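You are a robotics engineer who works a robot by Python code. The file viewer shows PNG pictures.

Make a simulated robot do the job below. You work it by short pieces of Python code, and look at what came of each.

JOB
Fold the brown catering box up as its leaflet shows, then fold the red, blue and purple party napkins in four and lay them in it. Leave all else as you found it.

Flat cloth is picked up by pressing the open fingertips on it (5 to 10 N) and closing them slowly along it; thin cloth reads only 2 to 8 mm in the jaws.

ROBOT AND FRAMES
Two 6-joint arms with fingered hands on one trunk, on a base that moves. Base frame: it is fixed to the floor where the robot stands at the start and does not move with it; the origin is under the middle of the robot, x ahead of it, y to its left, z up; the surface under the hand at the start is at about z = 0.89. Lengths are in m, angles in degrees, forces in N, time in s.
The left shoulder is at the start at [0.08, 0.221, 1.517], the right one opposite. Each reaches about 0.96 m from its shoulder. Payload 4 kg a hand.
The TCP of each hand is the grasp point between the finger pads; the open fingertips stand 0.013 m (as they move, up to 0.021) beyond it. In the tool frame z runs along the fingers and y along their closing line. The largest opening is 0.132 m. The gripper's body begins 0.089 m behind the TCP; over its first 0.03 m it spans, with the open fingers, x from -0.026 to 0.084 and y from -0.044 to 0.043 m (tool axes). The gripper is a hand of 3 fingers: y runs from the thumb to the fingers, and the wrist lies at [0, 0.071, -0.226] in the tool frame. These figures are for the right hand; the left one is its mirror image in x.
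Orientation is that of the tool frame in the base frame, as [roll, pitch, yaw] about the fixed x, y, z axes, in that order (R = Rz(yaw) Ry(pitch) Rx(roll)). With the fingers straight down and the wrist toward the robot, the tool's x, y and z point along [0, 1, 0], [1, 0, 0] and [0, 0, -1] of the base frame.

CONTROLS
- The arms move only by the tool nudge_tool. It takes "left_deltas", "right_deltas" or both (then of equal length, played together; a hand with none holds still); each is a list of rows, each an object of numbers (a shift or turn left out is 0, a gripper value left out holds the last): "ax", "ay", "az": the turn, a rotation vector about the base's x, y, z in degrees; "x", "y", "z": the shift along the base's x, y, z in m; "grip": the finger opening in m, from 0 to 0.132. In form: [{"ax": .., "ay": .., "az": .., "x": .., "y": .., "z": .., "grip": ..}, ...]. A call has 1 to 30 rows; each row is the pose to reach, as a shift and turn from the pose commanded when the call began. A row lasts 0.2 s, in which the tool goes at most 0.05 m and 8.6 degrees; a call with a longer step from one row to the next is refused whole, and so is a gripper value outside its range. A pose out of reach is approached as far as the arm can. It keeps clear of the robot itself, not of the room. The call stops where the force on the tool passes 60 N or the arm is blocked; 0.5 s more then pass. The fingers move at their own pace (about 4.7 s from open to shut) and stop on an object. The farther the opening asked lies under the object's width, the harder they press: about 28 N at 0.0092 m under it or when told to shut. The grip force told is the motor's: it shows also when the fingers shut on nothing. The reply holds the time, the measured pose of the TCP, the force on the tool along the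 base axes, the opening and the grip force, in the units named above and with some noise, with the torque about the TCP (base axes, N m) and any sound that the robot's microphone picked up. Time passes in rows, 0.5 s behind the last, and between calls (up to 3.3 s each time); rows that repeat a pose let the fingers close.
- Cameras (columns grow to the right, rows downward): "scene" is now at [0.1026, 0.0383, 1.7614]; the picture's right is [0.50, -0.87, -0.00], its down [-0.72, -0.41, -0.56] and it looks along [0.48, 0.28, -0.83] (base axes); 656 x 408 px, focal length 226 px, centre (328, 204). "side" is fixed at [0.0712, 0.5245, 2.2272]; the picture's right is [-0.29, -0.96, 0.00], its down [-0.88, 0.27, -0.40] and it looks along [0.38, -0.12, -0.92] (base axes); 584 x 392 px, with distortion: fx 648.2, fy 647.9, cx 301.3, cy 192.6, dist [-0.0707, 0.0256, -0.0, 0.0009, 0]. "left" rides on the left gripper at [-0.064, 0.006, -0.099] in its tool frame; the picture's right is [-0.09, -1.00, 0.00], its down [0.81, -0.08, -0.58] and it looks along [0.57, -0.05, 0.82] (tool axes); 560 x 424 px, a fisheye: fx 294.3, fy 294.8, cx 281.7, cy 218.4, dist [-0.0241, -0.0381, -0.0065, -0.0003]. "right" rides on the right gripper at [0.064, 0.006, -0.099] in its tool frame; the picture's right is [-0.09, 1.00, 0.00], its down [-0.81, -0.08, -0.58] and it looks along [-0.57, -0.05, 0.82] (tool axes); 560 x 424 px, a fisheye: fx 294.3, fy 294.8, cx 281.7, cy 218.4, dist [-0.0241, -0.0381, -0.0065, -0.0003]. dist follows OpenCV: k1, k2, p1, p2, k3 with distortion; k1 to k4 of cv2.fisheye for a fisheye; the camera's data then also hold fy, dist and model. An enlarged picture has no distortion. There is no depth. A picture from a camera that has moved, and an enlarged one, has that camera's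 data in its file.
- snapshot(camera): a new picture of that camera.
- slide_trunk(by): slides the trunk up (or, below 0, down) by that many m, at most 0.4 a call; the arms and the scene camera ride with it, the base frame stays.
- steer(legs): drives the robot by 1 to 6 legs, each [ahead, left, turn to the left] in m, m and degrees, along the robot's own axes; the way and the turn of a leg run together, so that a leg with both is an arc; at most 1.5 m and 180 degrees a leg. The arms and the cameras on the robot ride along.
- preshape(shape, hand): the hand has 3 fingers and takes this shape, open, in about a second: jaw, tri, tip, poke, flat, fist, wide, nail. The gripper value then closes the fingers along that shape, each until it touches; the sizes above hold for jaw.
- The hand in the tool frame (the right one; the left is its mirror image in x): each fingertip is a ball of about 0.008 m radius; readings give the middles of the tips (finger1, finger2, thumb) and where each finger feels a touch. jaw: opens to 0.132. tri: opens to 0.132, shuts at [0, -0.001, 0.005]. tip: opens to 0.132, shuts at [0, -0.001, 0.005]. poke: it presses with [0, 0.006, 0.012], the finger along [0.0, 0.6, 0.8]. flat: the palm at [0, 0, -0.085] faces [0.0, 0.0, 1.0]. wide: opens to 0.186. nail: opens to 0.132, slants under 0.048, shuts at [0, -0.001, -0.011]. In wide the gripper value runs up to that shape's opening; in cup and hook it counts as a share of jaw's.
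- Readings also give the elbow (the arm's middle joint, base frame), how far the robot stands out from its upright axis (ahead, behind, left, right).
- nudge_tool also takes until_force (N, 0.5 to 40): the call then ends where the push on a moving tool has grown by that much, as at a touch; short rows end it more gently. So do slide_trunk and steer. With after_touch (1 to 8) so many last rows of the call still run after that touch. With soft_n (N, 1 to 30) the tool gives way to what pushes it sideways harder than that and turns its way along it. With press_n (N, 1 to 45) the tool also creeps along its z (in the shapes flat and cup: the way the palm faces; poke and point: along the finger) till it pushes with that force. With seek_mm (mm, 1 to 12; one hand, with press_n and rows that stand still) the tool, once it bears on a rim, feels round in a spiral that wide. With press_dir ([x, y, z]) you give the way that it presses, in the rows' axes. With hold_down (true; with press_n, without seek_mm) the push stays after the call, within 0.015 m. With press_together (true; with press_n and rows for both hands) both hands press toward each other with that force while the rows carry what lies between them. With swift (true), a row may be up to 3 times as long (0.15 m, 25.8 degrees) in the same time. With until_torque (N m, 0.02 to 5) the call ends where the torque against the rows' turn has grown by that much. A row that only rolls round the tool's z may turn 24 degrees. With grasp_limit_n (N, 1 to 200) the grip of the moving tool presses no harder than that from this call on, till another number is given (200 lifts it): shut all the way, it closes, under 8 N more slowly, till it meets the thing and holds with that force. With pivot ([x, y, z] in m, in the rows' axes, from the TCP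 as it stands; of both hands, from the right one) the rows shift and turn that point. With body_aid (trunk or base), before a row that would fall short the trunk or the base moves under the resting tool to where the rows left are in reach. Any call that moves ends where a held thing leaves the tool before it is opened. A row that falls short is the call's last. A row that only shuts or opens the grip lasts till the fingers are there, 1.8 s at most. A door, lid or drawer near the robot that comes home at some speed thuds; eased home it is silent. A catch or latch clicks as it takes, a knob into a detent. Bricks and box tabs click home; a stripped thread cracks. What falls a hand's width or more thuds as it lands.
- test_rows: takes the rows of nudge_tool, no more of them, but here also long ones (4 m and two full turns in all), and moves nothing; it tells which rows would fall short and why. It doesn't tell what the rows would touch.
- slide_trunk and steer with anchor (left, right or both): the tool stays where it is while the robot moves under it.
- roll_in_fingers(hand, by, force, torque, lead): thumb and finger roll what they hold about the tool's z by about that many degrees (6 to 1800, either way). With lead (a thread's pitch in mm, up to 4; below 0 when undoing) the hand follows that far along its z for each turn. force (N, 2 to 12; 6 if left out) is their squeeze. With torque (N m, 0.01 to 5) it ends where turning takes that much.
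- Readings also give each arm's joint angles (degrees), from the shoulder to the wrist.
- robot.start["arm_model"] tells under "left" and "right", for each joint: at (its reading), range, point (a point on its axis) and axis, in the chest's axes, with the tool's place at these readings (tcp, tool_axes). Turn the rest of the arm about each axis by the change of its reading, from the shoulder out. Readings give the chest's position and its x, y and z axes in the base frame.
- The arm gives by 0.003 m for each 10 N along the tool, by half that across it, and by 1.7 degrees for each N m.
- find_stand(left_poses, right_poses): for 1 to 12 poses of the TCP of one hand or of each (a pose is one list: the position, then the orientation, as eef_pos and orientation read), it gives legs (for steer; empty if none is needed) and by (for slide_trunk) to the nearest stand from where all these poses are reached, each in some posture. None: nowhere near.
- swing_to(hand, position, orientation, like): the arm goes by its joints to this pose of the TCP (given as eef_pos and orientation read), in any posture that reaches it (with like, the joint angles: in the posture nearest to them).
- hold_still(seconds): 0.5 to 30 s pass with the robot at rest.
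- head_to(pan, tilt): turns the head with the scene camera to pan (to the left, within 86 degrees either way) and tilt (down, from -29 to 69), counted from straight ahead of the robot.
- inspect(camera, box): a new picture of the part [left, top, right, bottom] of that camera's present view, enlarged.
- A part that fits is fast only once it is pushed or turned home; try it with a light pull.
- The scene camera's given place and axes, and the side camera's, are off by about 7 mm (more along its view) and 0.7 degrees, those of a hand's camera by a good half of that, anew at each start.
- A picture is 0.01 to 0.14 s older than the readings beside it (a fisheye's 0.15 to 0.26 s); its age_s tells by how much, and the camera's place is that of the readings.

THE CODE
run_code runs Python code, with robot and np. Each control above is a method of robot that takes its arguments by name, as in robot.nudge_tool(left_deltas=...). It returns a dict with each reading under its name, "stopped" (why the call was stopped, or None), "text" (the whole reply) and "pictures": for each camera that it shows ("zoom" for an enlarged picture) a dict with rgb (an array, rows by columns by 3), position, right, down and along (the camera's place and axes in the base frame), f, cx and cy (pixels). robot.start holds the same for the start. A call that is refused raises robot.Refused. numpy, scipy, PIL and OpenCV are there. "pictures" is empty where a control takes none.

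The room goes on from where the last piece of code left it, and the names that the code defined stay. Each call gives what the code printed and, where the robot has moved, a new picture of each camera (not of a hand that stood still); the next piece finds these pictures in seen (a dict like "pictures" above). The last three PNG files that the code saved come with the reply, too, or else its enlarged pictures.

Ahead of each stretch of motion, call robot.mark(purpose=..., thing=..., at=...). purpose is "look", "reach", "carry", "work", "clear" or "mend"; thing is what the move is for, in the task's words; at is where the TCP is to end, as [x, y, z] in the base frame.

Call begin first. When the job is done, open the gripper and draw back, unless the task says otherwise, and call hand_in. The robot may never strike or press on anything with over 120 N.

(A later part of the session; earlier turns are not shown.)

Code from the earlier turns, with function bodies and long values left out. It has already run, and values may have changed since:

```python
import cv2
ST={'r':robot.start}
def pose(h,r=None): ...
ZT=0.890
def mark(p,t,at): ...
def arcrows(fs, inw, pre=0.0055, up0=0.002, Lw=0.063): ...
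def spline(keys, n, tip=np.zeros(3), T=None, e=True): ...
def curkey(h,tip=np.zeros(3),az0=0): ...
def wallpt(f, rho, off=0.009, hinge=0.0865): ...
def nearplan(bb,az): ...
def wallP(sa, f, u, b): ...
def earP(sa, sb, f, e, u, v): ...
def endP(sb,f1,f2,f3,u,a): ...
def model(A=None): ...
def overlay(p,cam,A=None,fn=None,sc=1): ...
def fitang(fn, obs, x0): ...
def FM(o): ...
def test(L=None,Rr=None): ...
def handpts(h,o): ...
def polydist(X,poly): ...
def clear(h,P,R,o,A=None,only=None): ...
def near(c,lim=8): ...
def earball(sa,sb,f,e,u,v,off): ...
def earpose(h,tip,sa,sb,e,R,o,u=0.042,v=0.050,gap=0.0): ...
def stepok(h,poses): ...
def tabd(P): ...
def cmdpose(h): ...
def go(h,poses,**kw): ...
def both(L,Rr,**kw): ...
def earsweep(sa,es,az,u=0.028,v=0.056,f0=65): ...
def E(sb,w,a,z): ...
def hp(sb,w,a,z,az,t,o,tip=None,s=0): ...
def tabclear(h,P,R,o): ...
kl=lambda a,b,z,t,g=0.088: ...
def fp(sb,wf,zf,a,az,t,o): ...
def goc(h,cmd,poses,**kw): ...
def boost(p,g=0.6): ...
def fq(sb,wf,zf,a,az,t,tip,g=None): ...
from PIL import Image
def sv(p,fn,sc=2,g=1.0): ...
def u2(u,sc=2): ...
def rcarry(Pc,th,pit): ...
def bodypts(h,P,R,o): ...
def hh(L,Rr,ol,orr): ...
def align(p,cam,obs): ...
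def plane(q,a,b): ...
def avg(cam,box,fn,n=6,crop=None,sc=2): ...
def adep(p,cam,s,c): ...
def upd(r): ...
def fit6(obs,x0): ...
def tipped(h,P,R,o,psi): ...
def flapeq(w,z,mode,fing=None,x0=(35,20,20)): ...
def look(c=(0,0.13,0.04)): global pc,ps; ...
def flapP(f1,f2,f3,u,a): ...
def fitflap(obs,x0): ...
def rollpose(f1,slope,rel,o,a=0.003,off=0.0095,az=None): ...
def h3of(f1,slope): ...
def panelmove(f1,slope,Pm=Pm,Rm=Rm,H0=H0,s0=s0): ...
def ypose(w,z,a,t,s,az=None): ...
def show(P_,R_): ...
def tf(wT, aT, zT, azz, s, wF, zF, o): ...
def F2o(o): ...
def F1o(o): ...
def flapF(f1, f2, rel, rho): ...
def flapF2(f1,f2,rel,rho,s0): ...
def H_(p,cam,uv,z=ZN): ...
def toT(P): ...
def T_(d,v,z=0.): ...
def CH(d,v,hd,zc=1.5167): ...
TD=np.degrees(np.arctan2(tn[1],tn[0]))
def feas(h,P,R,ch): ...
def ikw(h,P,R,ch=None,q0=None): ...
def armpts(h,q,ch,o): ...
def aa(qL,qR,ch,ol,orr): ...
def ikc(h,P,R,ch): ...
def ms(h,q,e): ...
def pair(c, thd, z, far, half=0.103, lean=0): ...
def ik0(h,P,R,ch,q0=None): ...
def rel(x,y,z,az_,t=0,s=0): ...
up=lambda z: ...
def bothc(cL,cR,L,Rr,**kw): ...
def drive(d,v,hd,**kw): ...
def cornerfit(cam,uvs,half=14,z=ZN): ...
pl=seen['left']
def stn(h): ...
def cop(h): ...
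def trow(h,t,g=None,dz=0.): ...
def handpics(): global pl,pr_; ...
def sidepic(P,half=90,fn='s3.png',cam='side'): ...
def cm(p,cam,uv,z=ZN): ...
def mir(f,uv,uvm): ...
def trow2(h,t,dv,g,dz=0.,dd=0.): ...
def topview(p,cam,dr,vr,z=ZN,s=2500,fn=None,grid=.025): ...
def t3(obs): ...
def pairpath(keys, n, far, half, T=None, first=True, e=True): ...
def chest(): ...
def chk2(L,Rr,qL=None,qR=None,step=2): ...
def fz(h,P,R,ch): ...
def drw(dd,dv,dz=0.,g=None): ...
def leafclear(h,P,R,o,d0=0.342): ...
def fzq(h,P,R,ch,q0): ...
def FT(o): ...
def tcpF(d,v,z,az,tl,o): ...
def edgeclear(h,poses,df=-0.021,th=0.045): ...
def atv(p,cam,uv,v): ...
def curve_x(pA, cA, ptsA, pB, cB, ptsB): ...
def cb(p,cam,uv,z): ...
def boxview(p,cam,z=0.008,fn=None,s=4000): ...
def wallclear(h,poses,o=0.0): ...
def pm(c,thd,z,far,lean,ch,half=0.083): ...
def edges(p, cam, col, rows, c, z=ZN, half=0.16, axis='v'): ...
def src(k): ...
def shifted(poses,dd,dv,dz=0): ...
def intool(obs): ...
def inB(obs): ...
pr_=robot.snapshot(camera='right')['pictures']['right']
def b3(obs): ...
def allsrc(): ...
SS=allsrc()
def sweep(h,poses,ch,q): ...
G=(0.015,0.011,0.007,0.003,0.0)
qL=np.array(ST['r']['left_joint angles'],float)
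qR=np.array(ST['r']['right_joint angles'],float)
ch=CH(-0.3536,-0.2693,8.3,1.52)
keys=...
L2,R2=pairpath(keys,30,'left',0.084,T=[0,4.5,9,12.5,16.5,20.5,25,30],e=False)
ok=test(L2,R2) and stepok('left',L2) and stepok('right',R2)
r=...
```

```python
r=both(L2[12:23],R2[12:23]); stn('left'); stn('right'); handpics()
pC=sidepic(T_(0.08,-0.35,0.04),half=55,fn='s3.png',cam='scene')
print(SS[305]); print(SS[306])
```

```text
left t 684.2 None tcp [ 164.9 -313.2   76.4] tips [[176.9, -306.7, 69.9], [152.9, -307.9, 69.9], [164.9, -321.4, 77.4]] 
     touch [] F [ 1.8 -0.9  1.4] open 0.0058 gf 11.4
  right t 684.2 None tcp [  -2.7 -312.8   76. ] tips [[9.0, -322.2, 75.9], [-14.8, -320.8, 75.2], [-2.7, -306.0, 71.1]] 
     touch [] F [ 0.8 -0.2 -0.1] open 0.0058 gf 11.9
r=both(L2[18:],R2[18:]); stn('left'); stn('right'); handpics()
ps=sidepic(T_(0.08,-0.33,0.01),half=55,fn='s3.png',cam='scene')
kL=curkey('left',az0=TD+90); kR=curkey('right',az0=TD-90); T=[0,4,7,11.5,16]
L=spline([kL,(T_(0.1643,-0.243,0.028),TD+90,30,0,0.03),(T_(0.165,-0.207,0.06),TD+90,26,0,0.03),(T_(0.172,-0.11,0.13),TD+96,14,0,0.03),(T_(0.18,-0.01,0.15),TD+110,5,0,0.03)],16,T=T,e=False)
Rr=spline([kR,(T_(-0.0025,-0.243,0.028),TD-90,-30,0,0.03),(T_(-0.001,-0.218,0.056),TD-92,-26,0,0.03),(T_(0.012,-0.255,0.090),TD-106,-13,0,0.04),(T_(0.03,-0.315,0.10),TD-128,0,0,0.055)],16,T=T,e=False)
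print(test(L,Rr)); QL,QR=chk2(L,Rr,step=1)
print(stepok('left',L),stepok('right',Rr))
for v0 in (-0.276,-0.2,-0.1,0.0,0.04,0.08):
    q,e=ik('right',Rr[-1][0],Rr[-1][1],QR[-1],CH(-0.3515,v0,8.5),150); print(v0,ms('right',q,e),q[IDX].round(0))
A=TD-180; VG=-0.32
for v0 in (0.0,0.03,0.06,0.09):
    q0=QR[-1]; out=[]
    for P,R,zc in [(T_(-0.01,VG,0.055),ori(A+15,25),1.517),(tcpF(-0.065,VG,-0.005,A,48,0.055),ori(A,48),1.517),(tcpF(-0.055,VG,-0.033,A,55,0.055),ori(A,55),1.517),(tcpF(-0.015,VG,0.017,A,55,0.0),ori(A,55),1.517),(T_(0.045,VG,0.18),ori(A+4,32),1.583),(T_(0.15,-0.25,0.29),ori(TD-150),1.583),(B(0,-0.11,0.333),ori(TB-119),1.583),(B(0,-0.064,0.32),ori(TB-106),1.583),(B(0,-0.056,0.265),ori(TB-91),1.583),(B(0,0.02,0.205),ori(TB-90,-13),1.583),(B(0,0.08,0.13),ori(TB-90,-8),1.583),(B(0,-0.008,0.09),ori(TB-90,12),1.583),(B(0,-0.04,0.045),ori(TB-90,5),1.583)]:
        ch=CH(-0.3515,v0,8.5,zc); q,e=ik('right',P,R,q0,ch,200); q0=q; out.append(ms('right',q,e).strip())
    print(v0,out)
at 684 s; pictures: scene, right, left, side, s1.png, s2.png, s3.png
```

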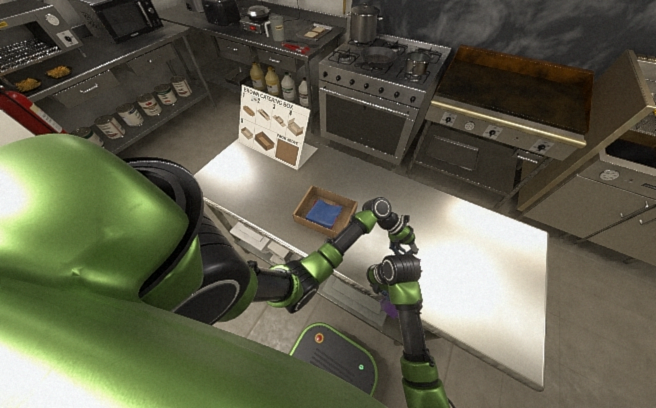

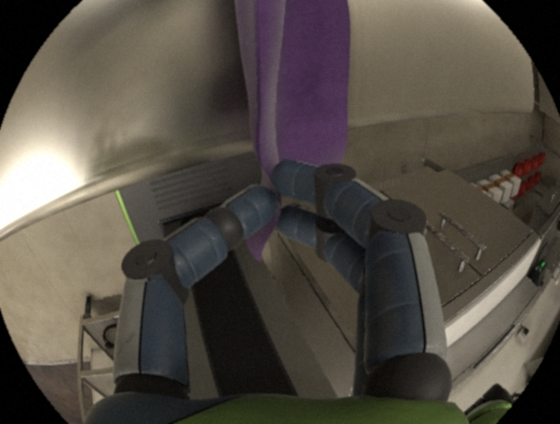

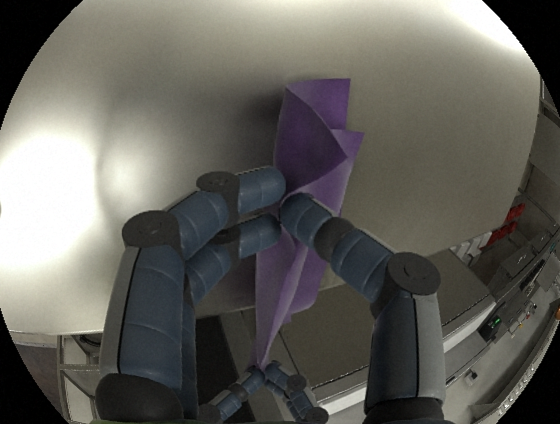

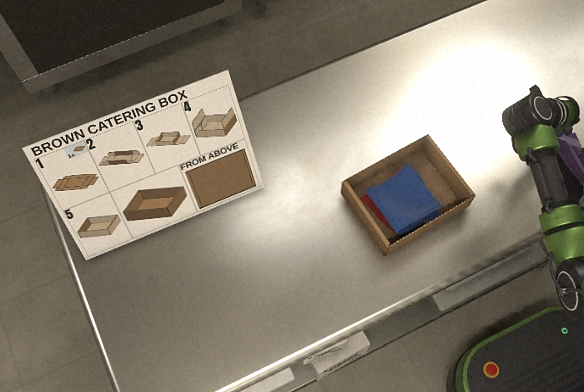

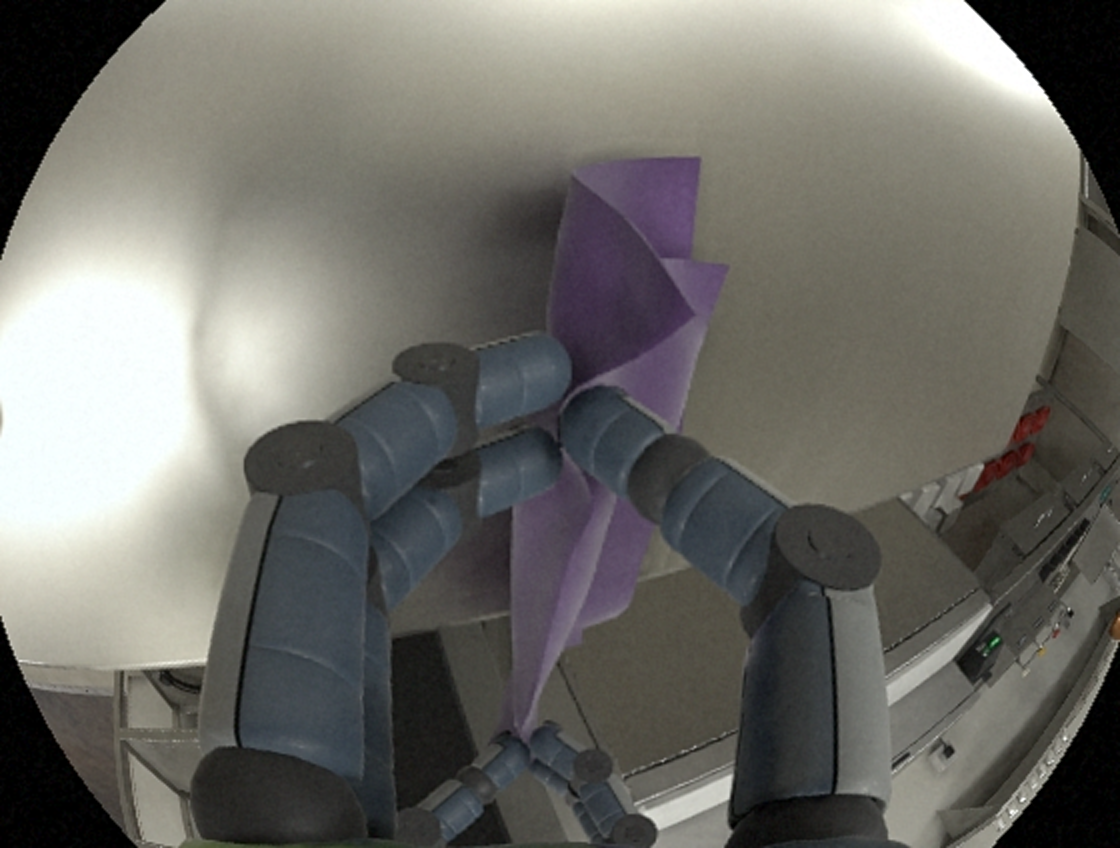

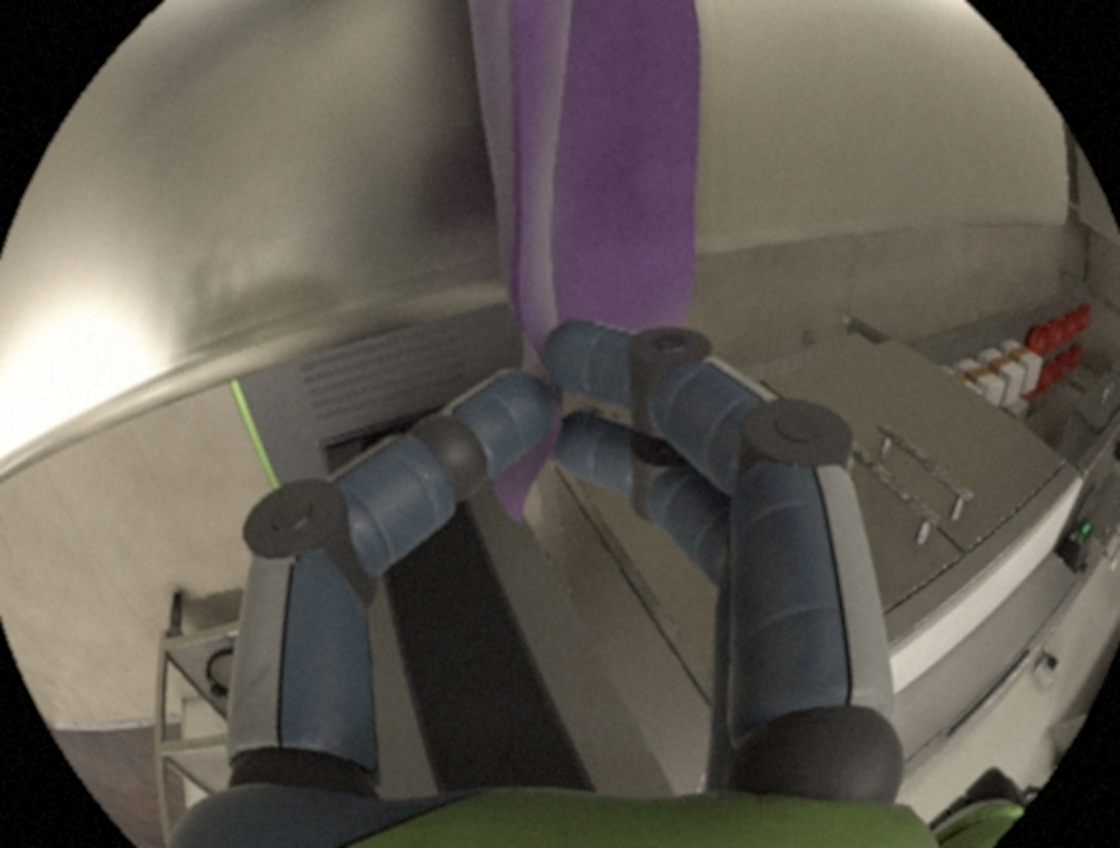

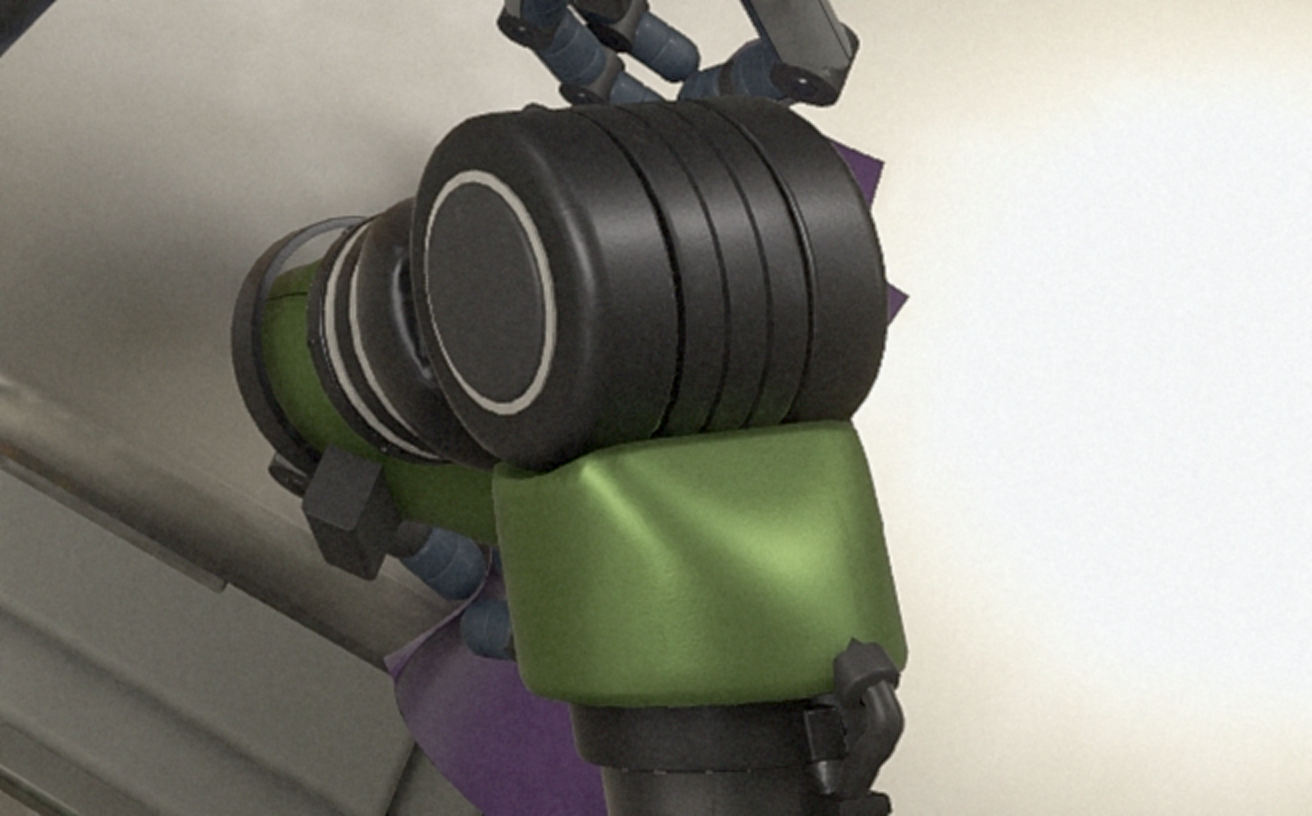

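```python
print('far bottom',t3([(pl,'left',(699,157)),(pC,'scene',(884,162))]),'far top',t3([(pl,'left',(728,265)),(pC,'scene',(909,297))]))
print('ridge end near',t3([(pr_,'right',(520,522)),(pC,'scene',(385,661))]))
pz=robot.inspect(camera='left',box=[220,50,420,260])['pictures']['zoom']
Image.fromarray(cv2.resize(boost(pz,0.6),None,fx=2,fy=2,interpolation=cv2.INTER_CUBIC)).save('s1.png')
pz2=robot.inspect(camera='left',box=[210,220,390,390])['pictures']['zoom']
Image.fromarray(cv2.resize(boost(pz2,0.6),None,fx=2,fy=2,interpolation=cv2.INTER_CUBIC)).save('s2.png')
pC2=sidepic(T_(-0.02,-0.36,0.01),half=32,fn='s3.png',cam='scene')
```

```text
far bottom (array([ 212.8, -387.3,    0.6]), [[0.8, -0.2], [-0.5, 0.5]]) far top (array([ 172.5, -408.6,   -0.2]), [[0.2, 0.0], [0.2, 0.4]])
ridge end near (array([ -36.6, -301.2,   71.3]), [[-10.5, 3.2], [10.0, 4.8]])
at 684 s; pictures: s1.png, s2.png, s3.png
```

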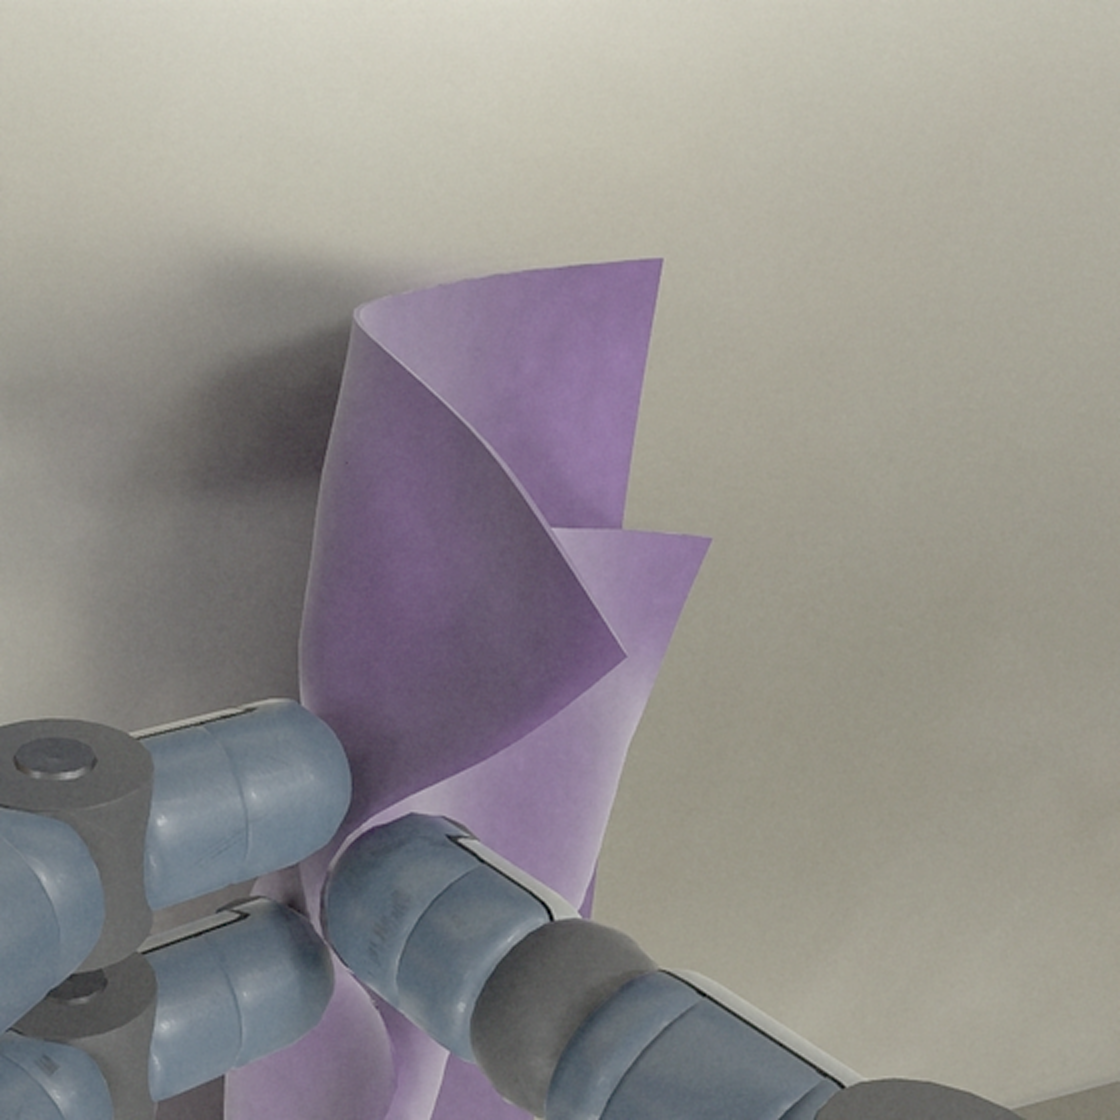

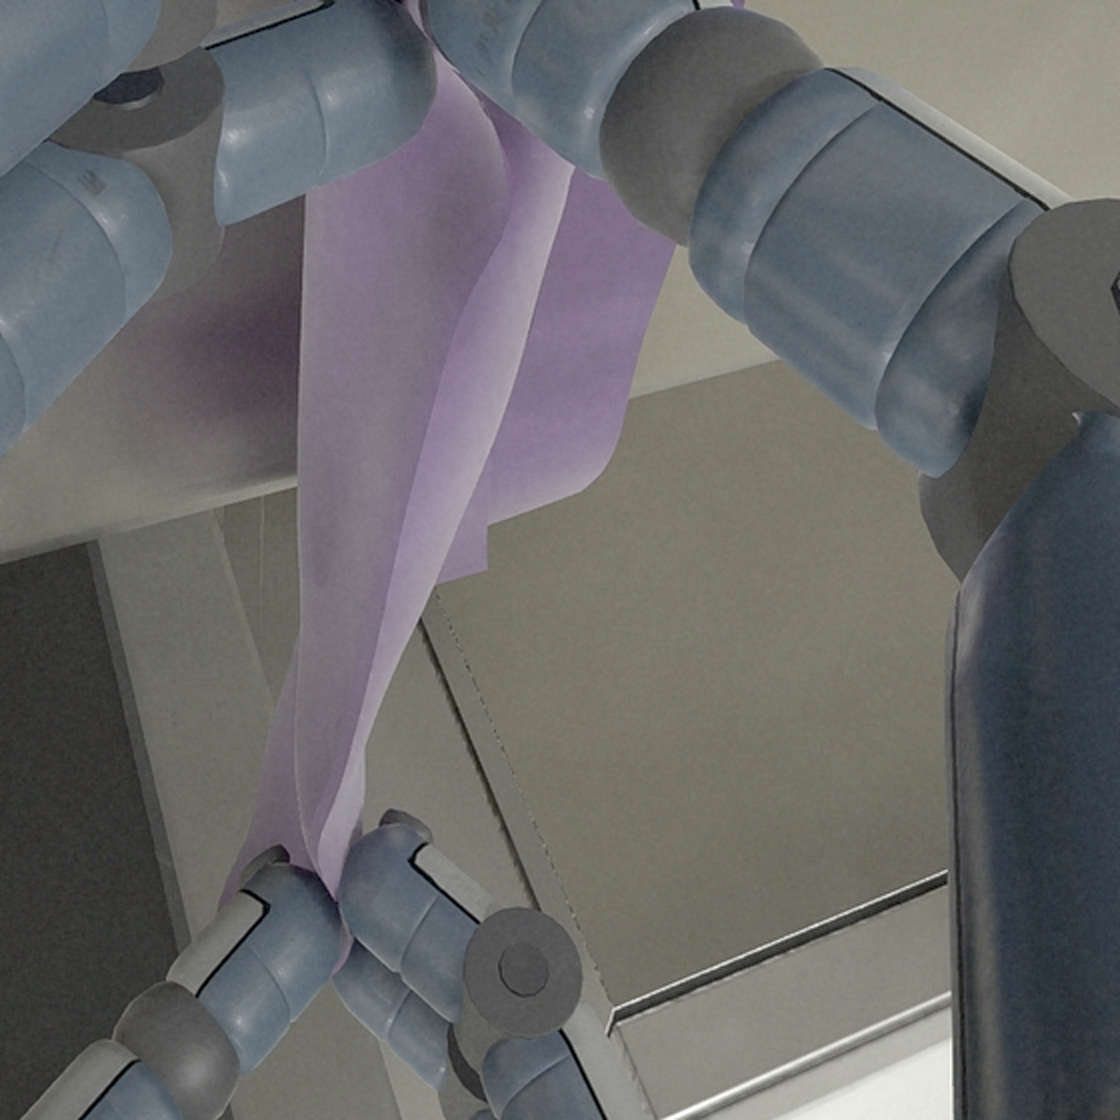

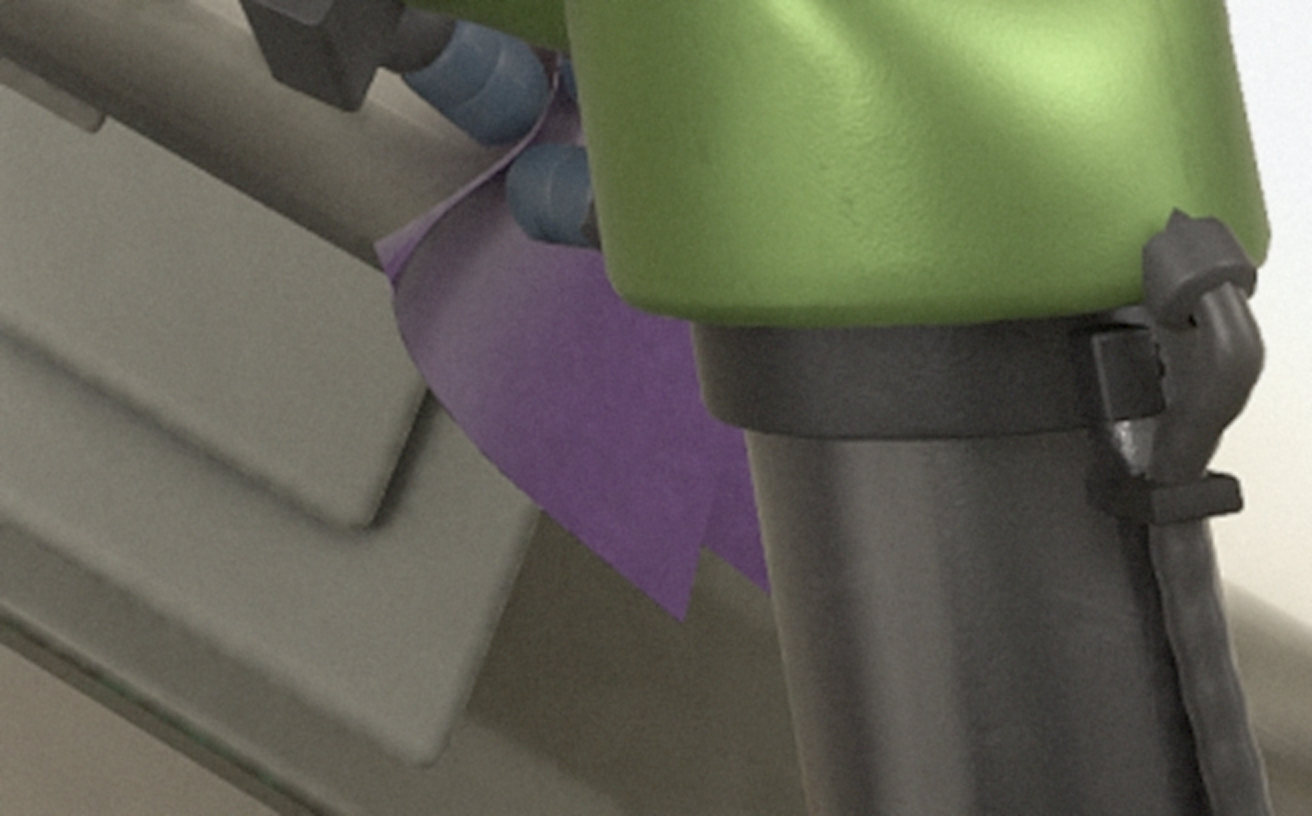

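```python
r=both(L2[23:],R2[23:]); stn('left'); stn('right'); handpics()
pC=sidepic(T_(0.08,-0.33,0.01),half=55,fn='s3.png',cam='scene')
```

```text
left t 686.1 None tcp [ 165.3 -257.9   22.1] tips [[177.2, -252.5, 14.5], [153.2, -253.9, 14.9], [165.3, -265.8, 24.4]] 
     touch [] F [ 2.6 -1.6  2.2] open 0.0058 gf 11.6
  right t 686.1 None tcp [  -3.3 -258.1   22.2] tips [[8.5, -267.4, 23.5], [-15.3, -266.2, 22.7], [-3.3, -252.1, 16.3]] 
     touch [] F [ 1.  -0.6 -0.2] open 0.0058 gf 12.1
at 686 s; pictures: scene, right, left, side, s1.png, s2.png, s3.png
```

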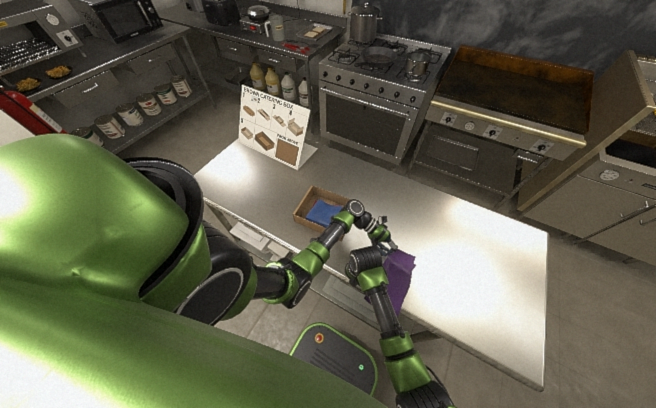

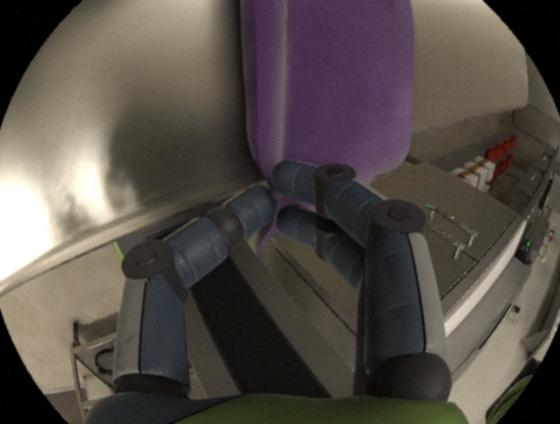

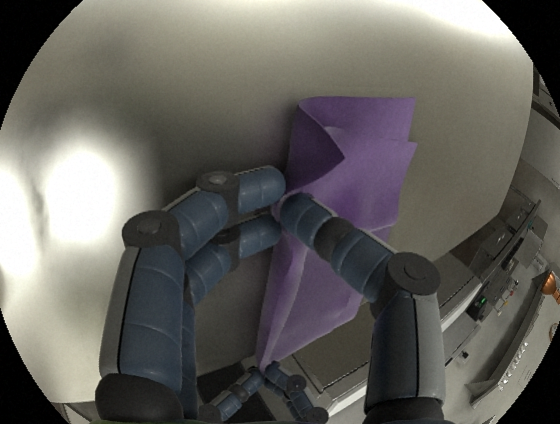

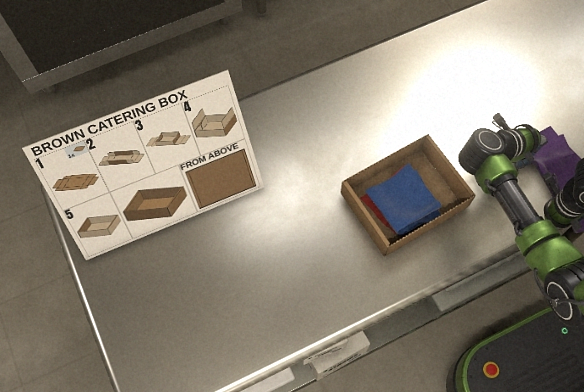

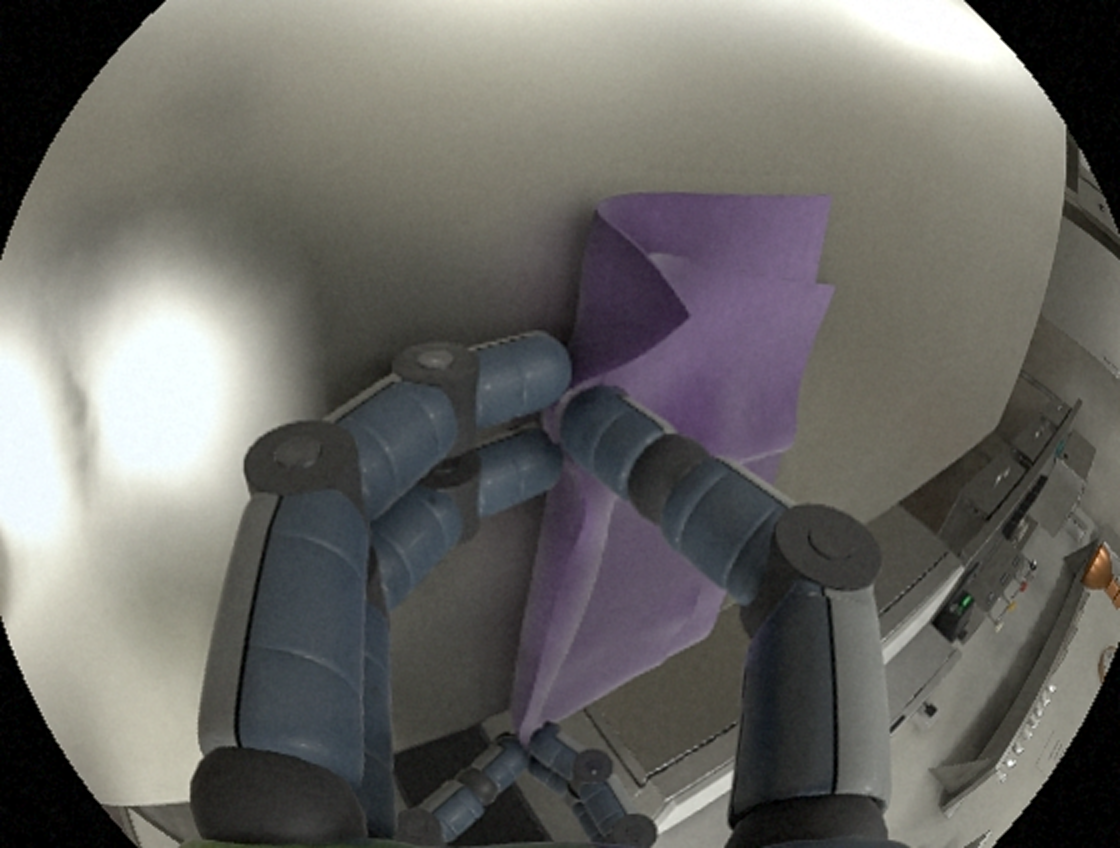

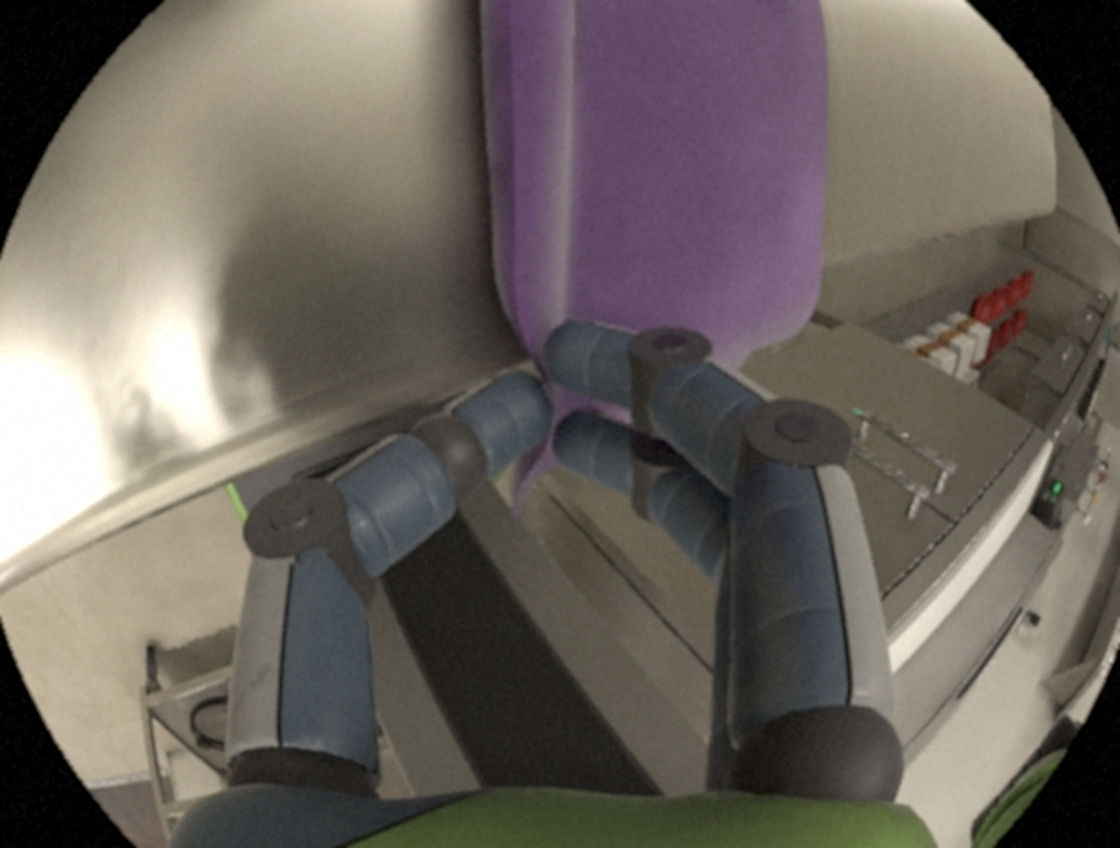

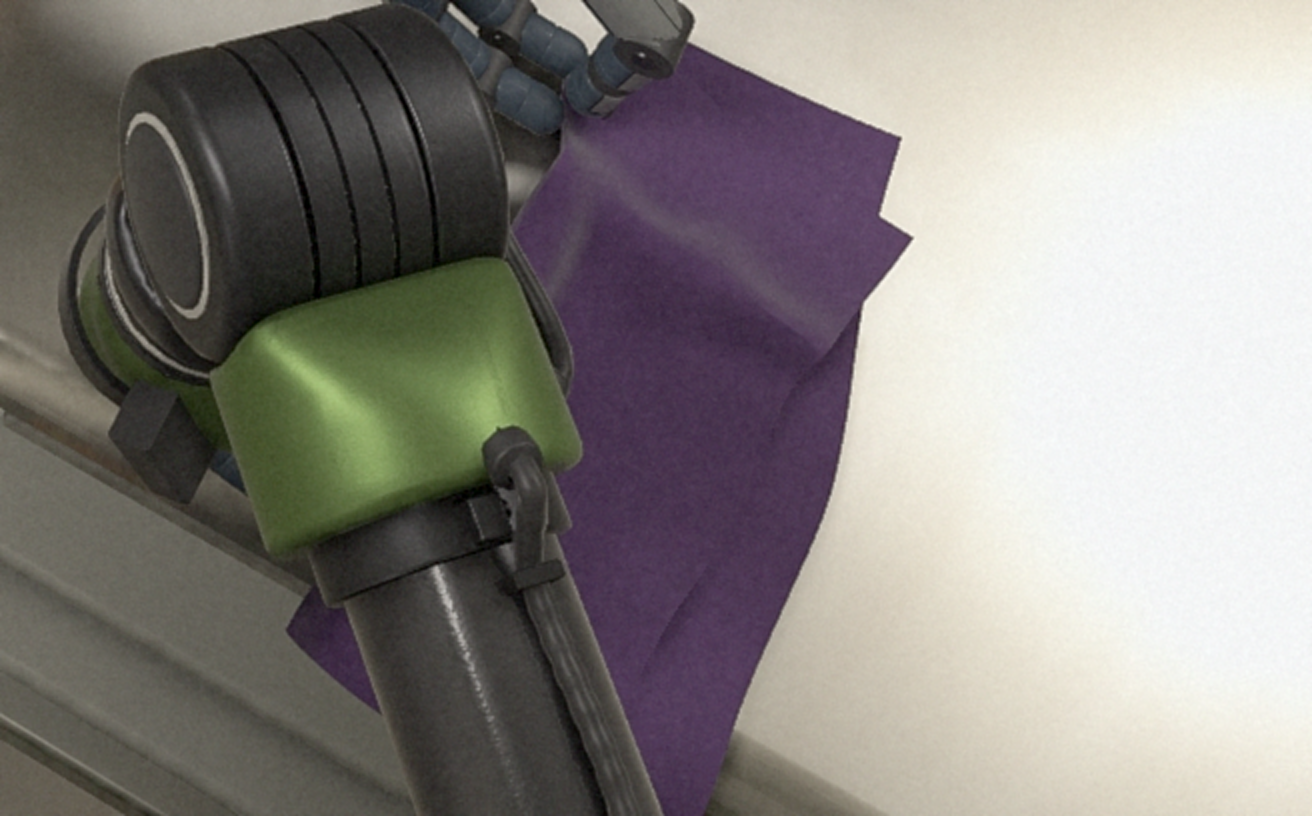

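```python
kL=curkey('left',az0=TD+90); kR=curkey('right',az0=TD-90); T=[0,4,7,11,14]
L=spline([kL,(T_(0.1653,-0.243,0.028),TD+90,30,0,0.03),(T_(0.167,-0.212,0.058),TD+90,26,0,0.03),(T_(0.19,-0.245,0.088),TD+90,12,0,0.03),(T_(0.205,-0.30,0.085),TD+90,2,0,0.03)],14,T=T,e=False)
Rr=spline([kR,(T_(-0.003,-0.243,0.028),TD-90,-30,0,0.03),(T_(-0.001,-0.215,0.056),TD-90,-26,0,0.03),(T_(0.012,-0.25,0.088),TD-90,-12,0,0.03),(T_(0.025,-0.31,0.085),TD-90,-2,0,0.03)],14,T=T,e=False)
ok=test(L,Rr) and stepok('left',L) and stepok('right',Rr); QL,QR=chk2(L,Rr,step=1); wc=wallclear('left',L); print(min(wc))
if ok and min(wc)[0]>15:
    mark('clear','purple napkin',Rr[-1][0])
    r=both(L,Rr); stn('left'); stn('right'); handpics()
    im1=topview(pl,'left',(-0.07,0.25),(-0.44,-0.20),z=ZT+0.003,s=2600); im2=topview(pr_,'right',(-0.07,0.25),(-0.44,-0.20),z=ZT+0.003,s=2600); Image.fromarray(np.hstack([im1,im2])).save('s3.png')
```

```text
left max step [0.022 4.008] 14
right max step [0.024 4.008] 14
left bad [] min margin 25.1 end [-20.  21.  78.  39. -84. 111.]
right bad [] min margin 23.9 end [-21.  -8. 114.  35. -90. 117.]
[(40, 'fore', 'ball2'), (38, 'fore', 'ball2'), (36, 'fore', 'ball2'), (34, 'fore', 'ball2'), (31, 'fore', 'ball2'), (28, 'fore', 'ball2'), (28, 'fore', 'ball2'), (33, 'fore', 'ball2'), (37, 'fore', 'ball'), (42, 'fore', 'ball'), (49, 'fore', 'ball'), (57, 'fore', 'ball'), (60, 'ball', 'cam'), (60, 'ball', 'cam')]
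(65, 'f22.0')
  left t 689.5 None tcp [ 205.1 -300.8   85.3] tips [[216.9, -278.0, 79.3], [193.2, -277.9, 80.1], [205.0, -325.2, 81.5]] 
     touch [] F [ 0.8 -0.6  1.3] open 0.031 gf 0.1
  right t 689.5 None tcp [  24.5 -310.1   85.5] tips [[36.2, -332.9, 81.4], [12.2, -333.1, 81.6], [24.3, -285.9, 81.2]] 
     touch [] F [ 0.1  0.3 -0.5] open 0.0302 gf 0.0
at 690 s; pictures: scene, right, left, side, s1.png, s2.png, s3.png
```

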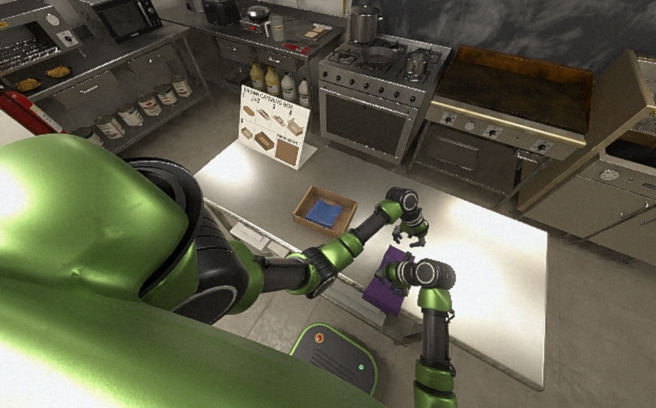

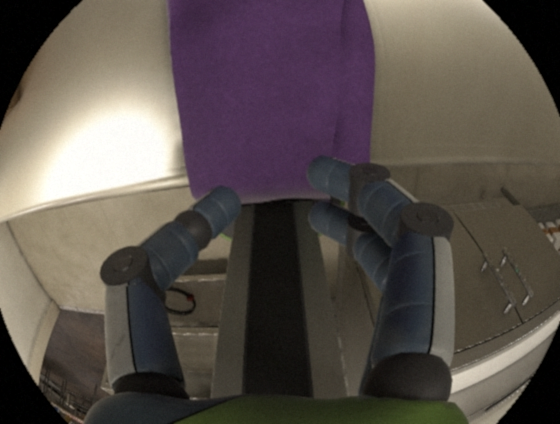

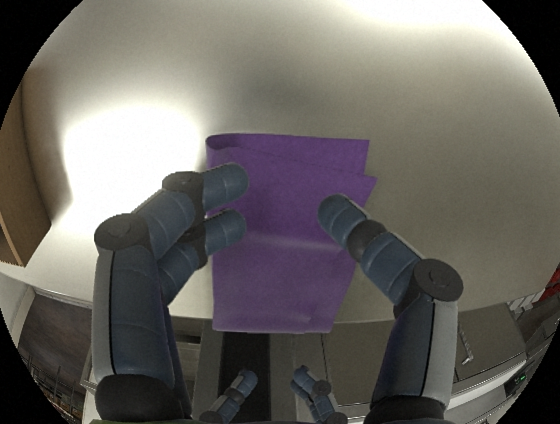

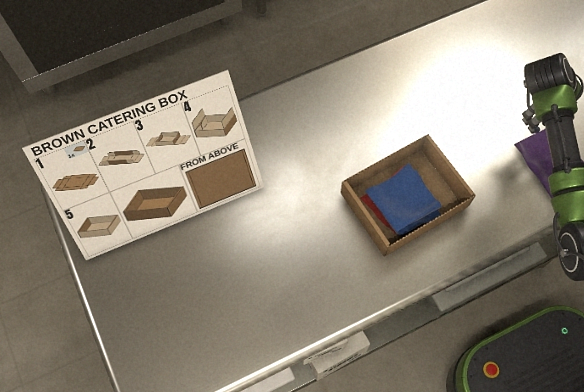

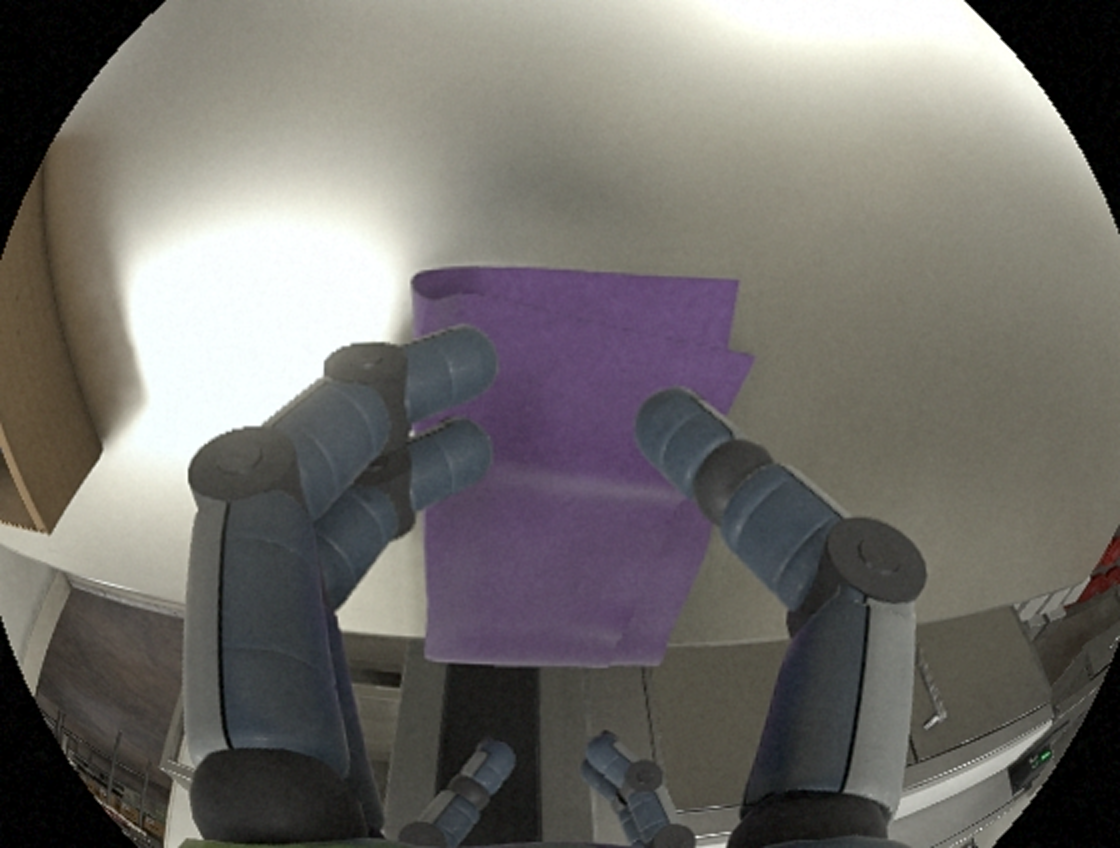

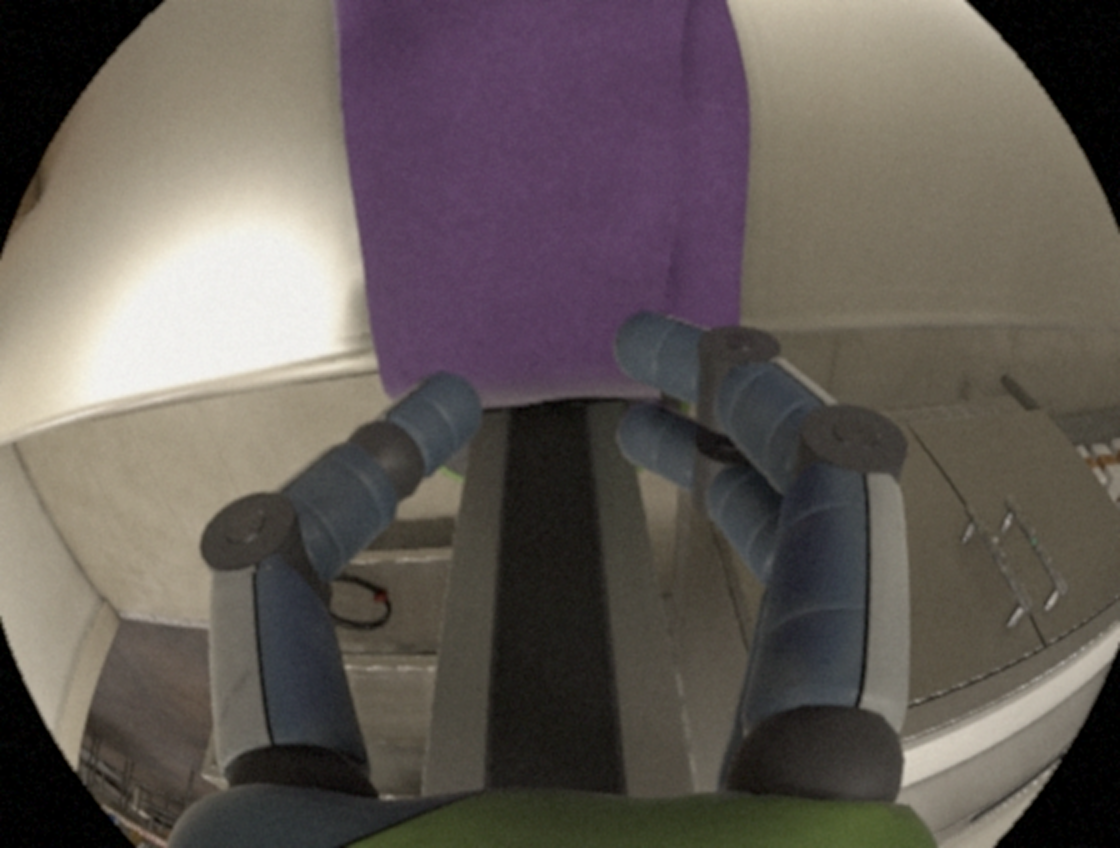

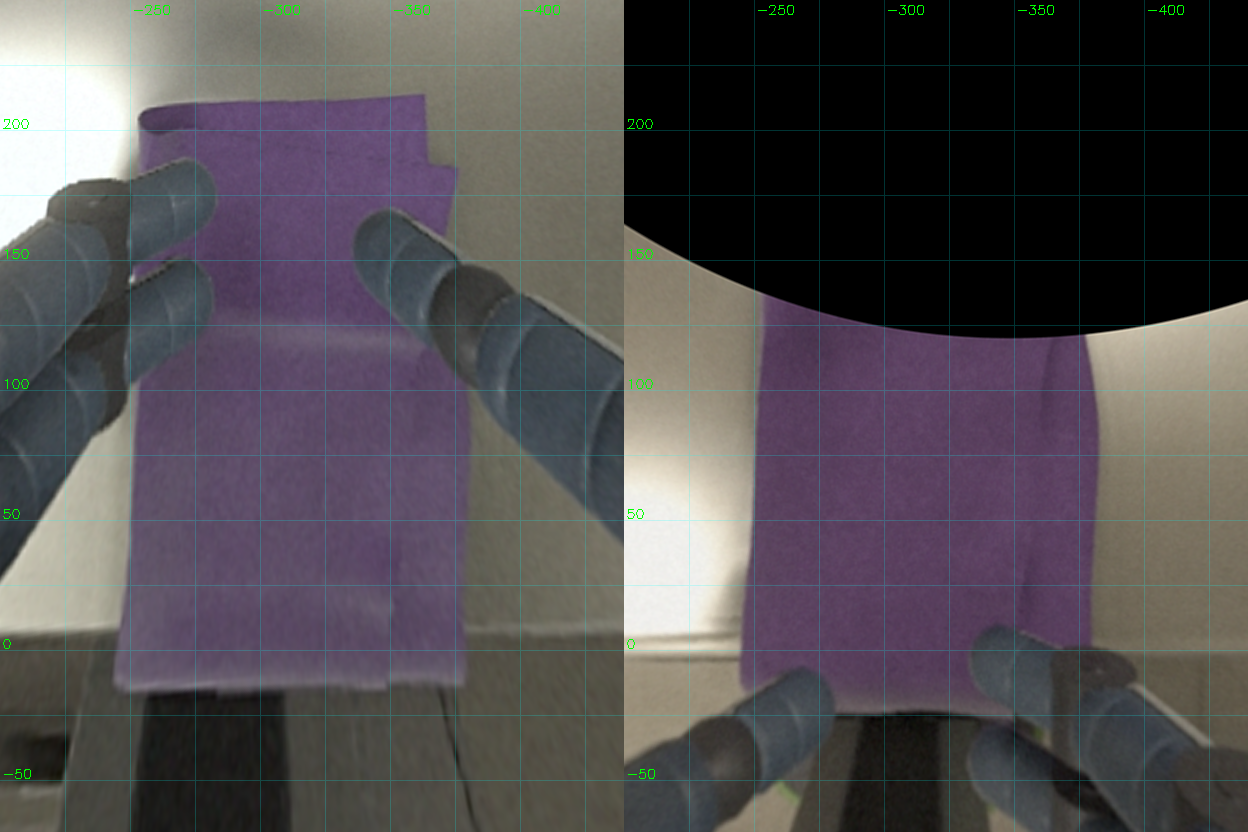

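```python
pC=sidepic(T_(0.0,-0.32,0.0),half=32,fn='s3.png',cam='scene')
pz=robot.inspect(camera='right',box=[160,0,400,230])['pictures']['zoom']
Image.fromarray(cv2.resize(boost(pz,0.55),None,fx=2,fy=2,interpolation=cv2.INTER_CUBIC)).save('s1.png')
pz2=robot.inspect(camera='left',box=[190,120,400,345])['pictures']['zoom']
Image.fromarray(cv2.resize(boost(pz2,0.55),None,fx=2,fy=2,interpolation=cv2.INTER_CUBIC)).save('s2.png')
print(cm(pl,'left',(739,280)),cm(pl,'left',(754,356)))
```

```text
[ 213.5 -363.7] [ 185.  -376.3]
at 690 s; pictures: s3.png, s1.png, s2.png
```

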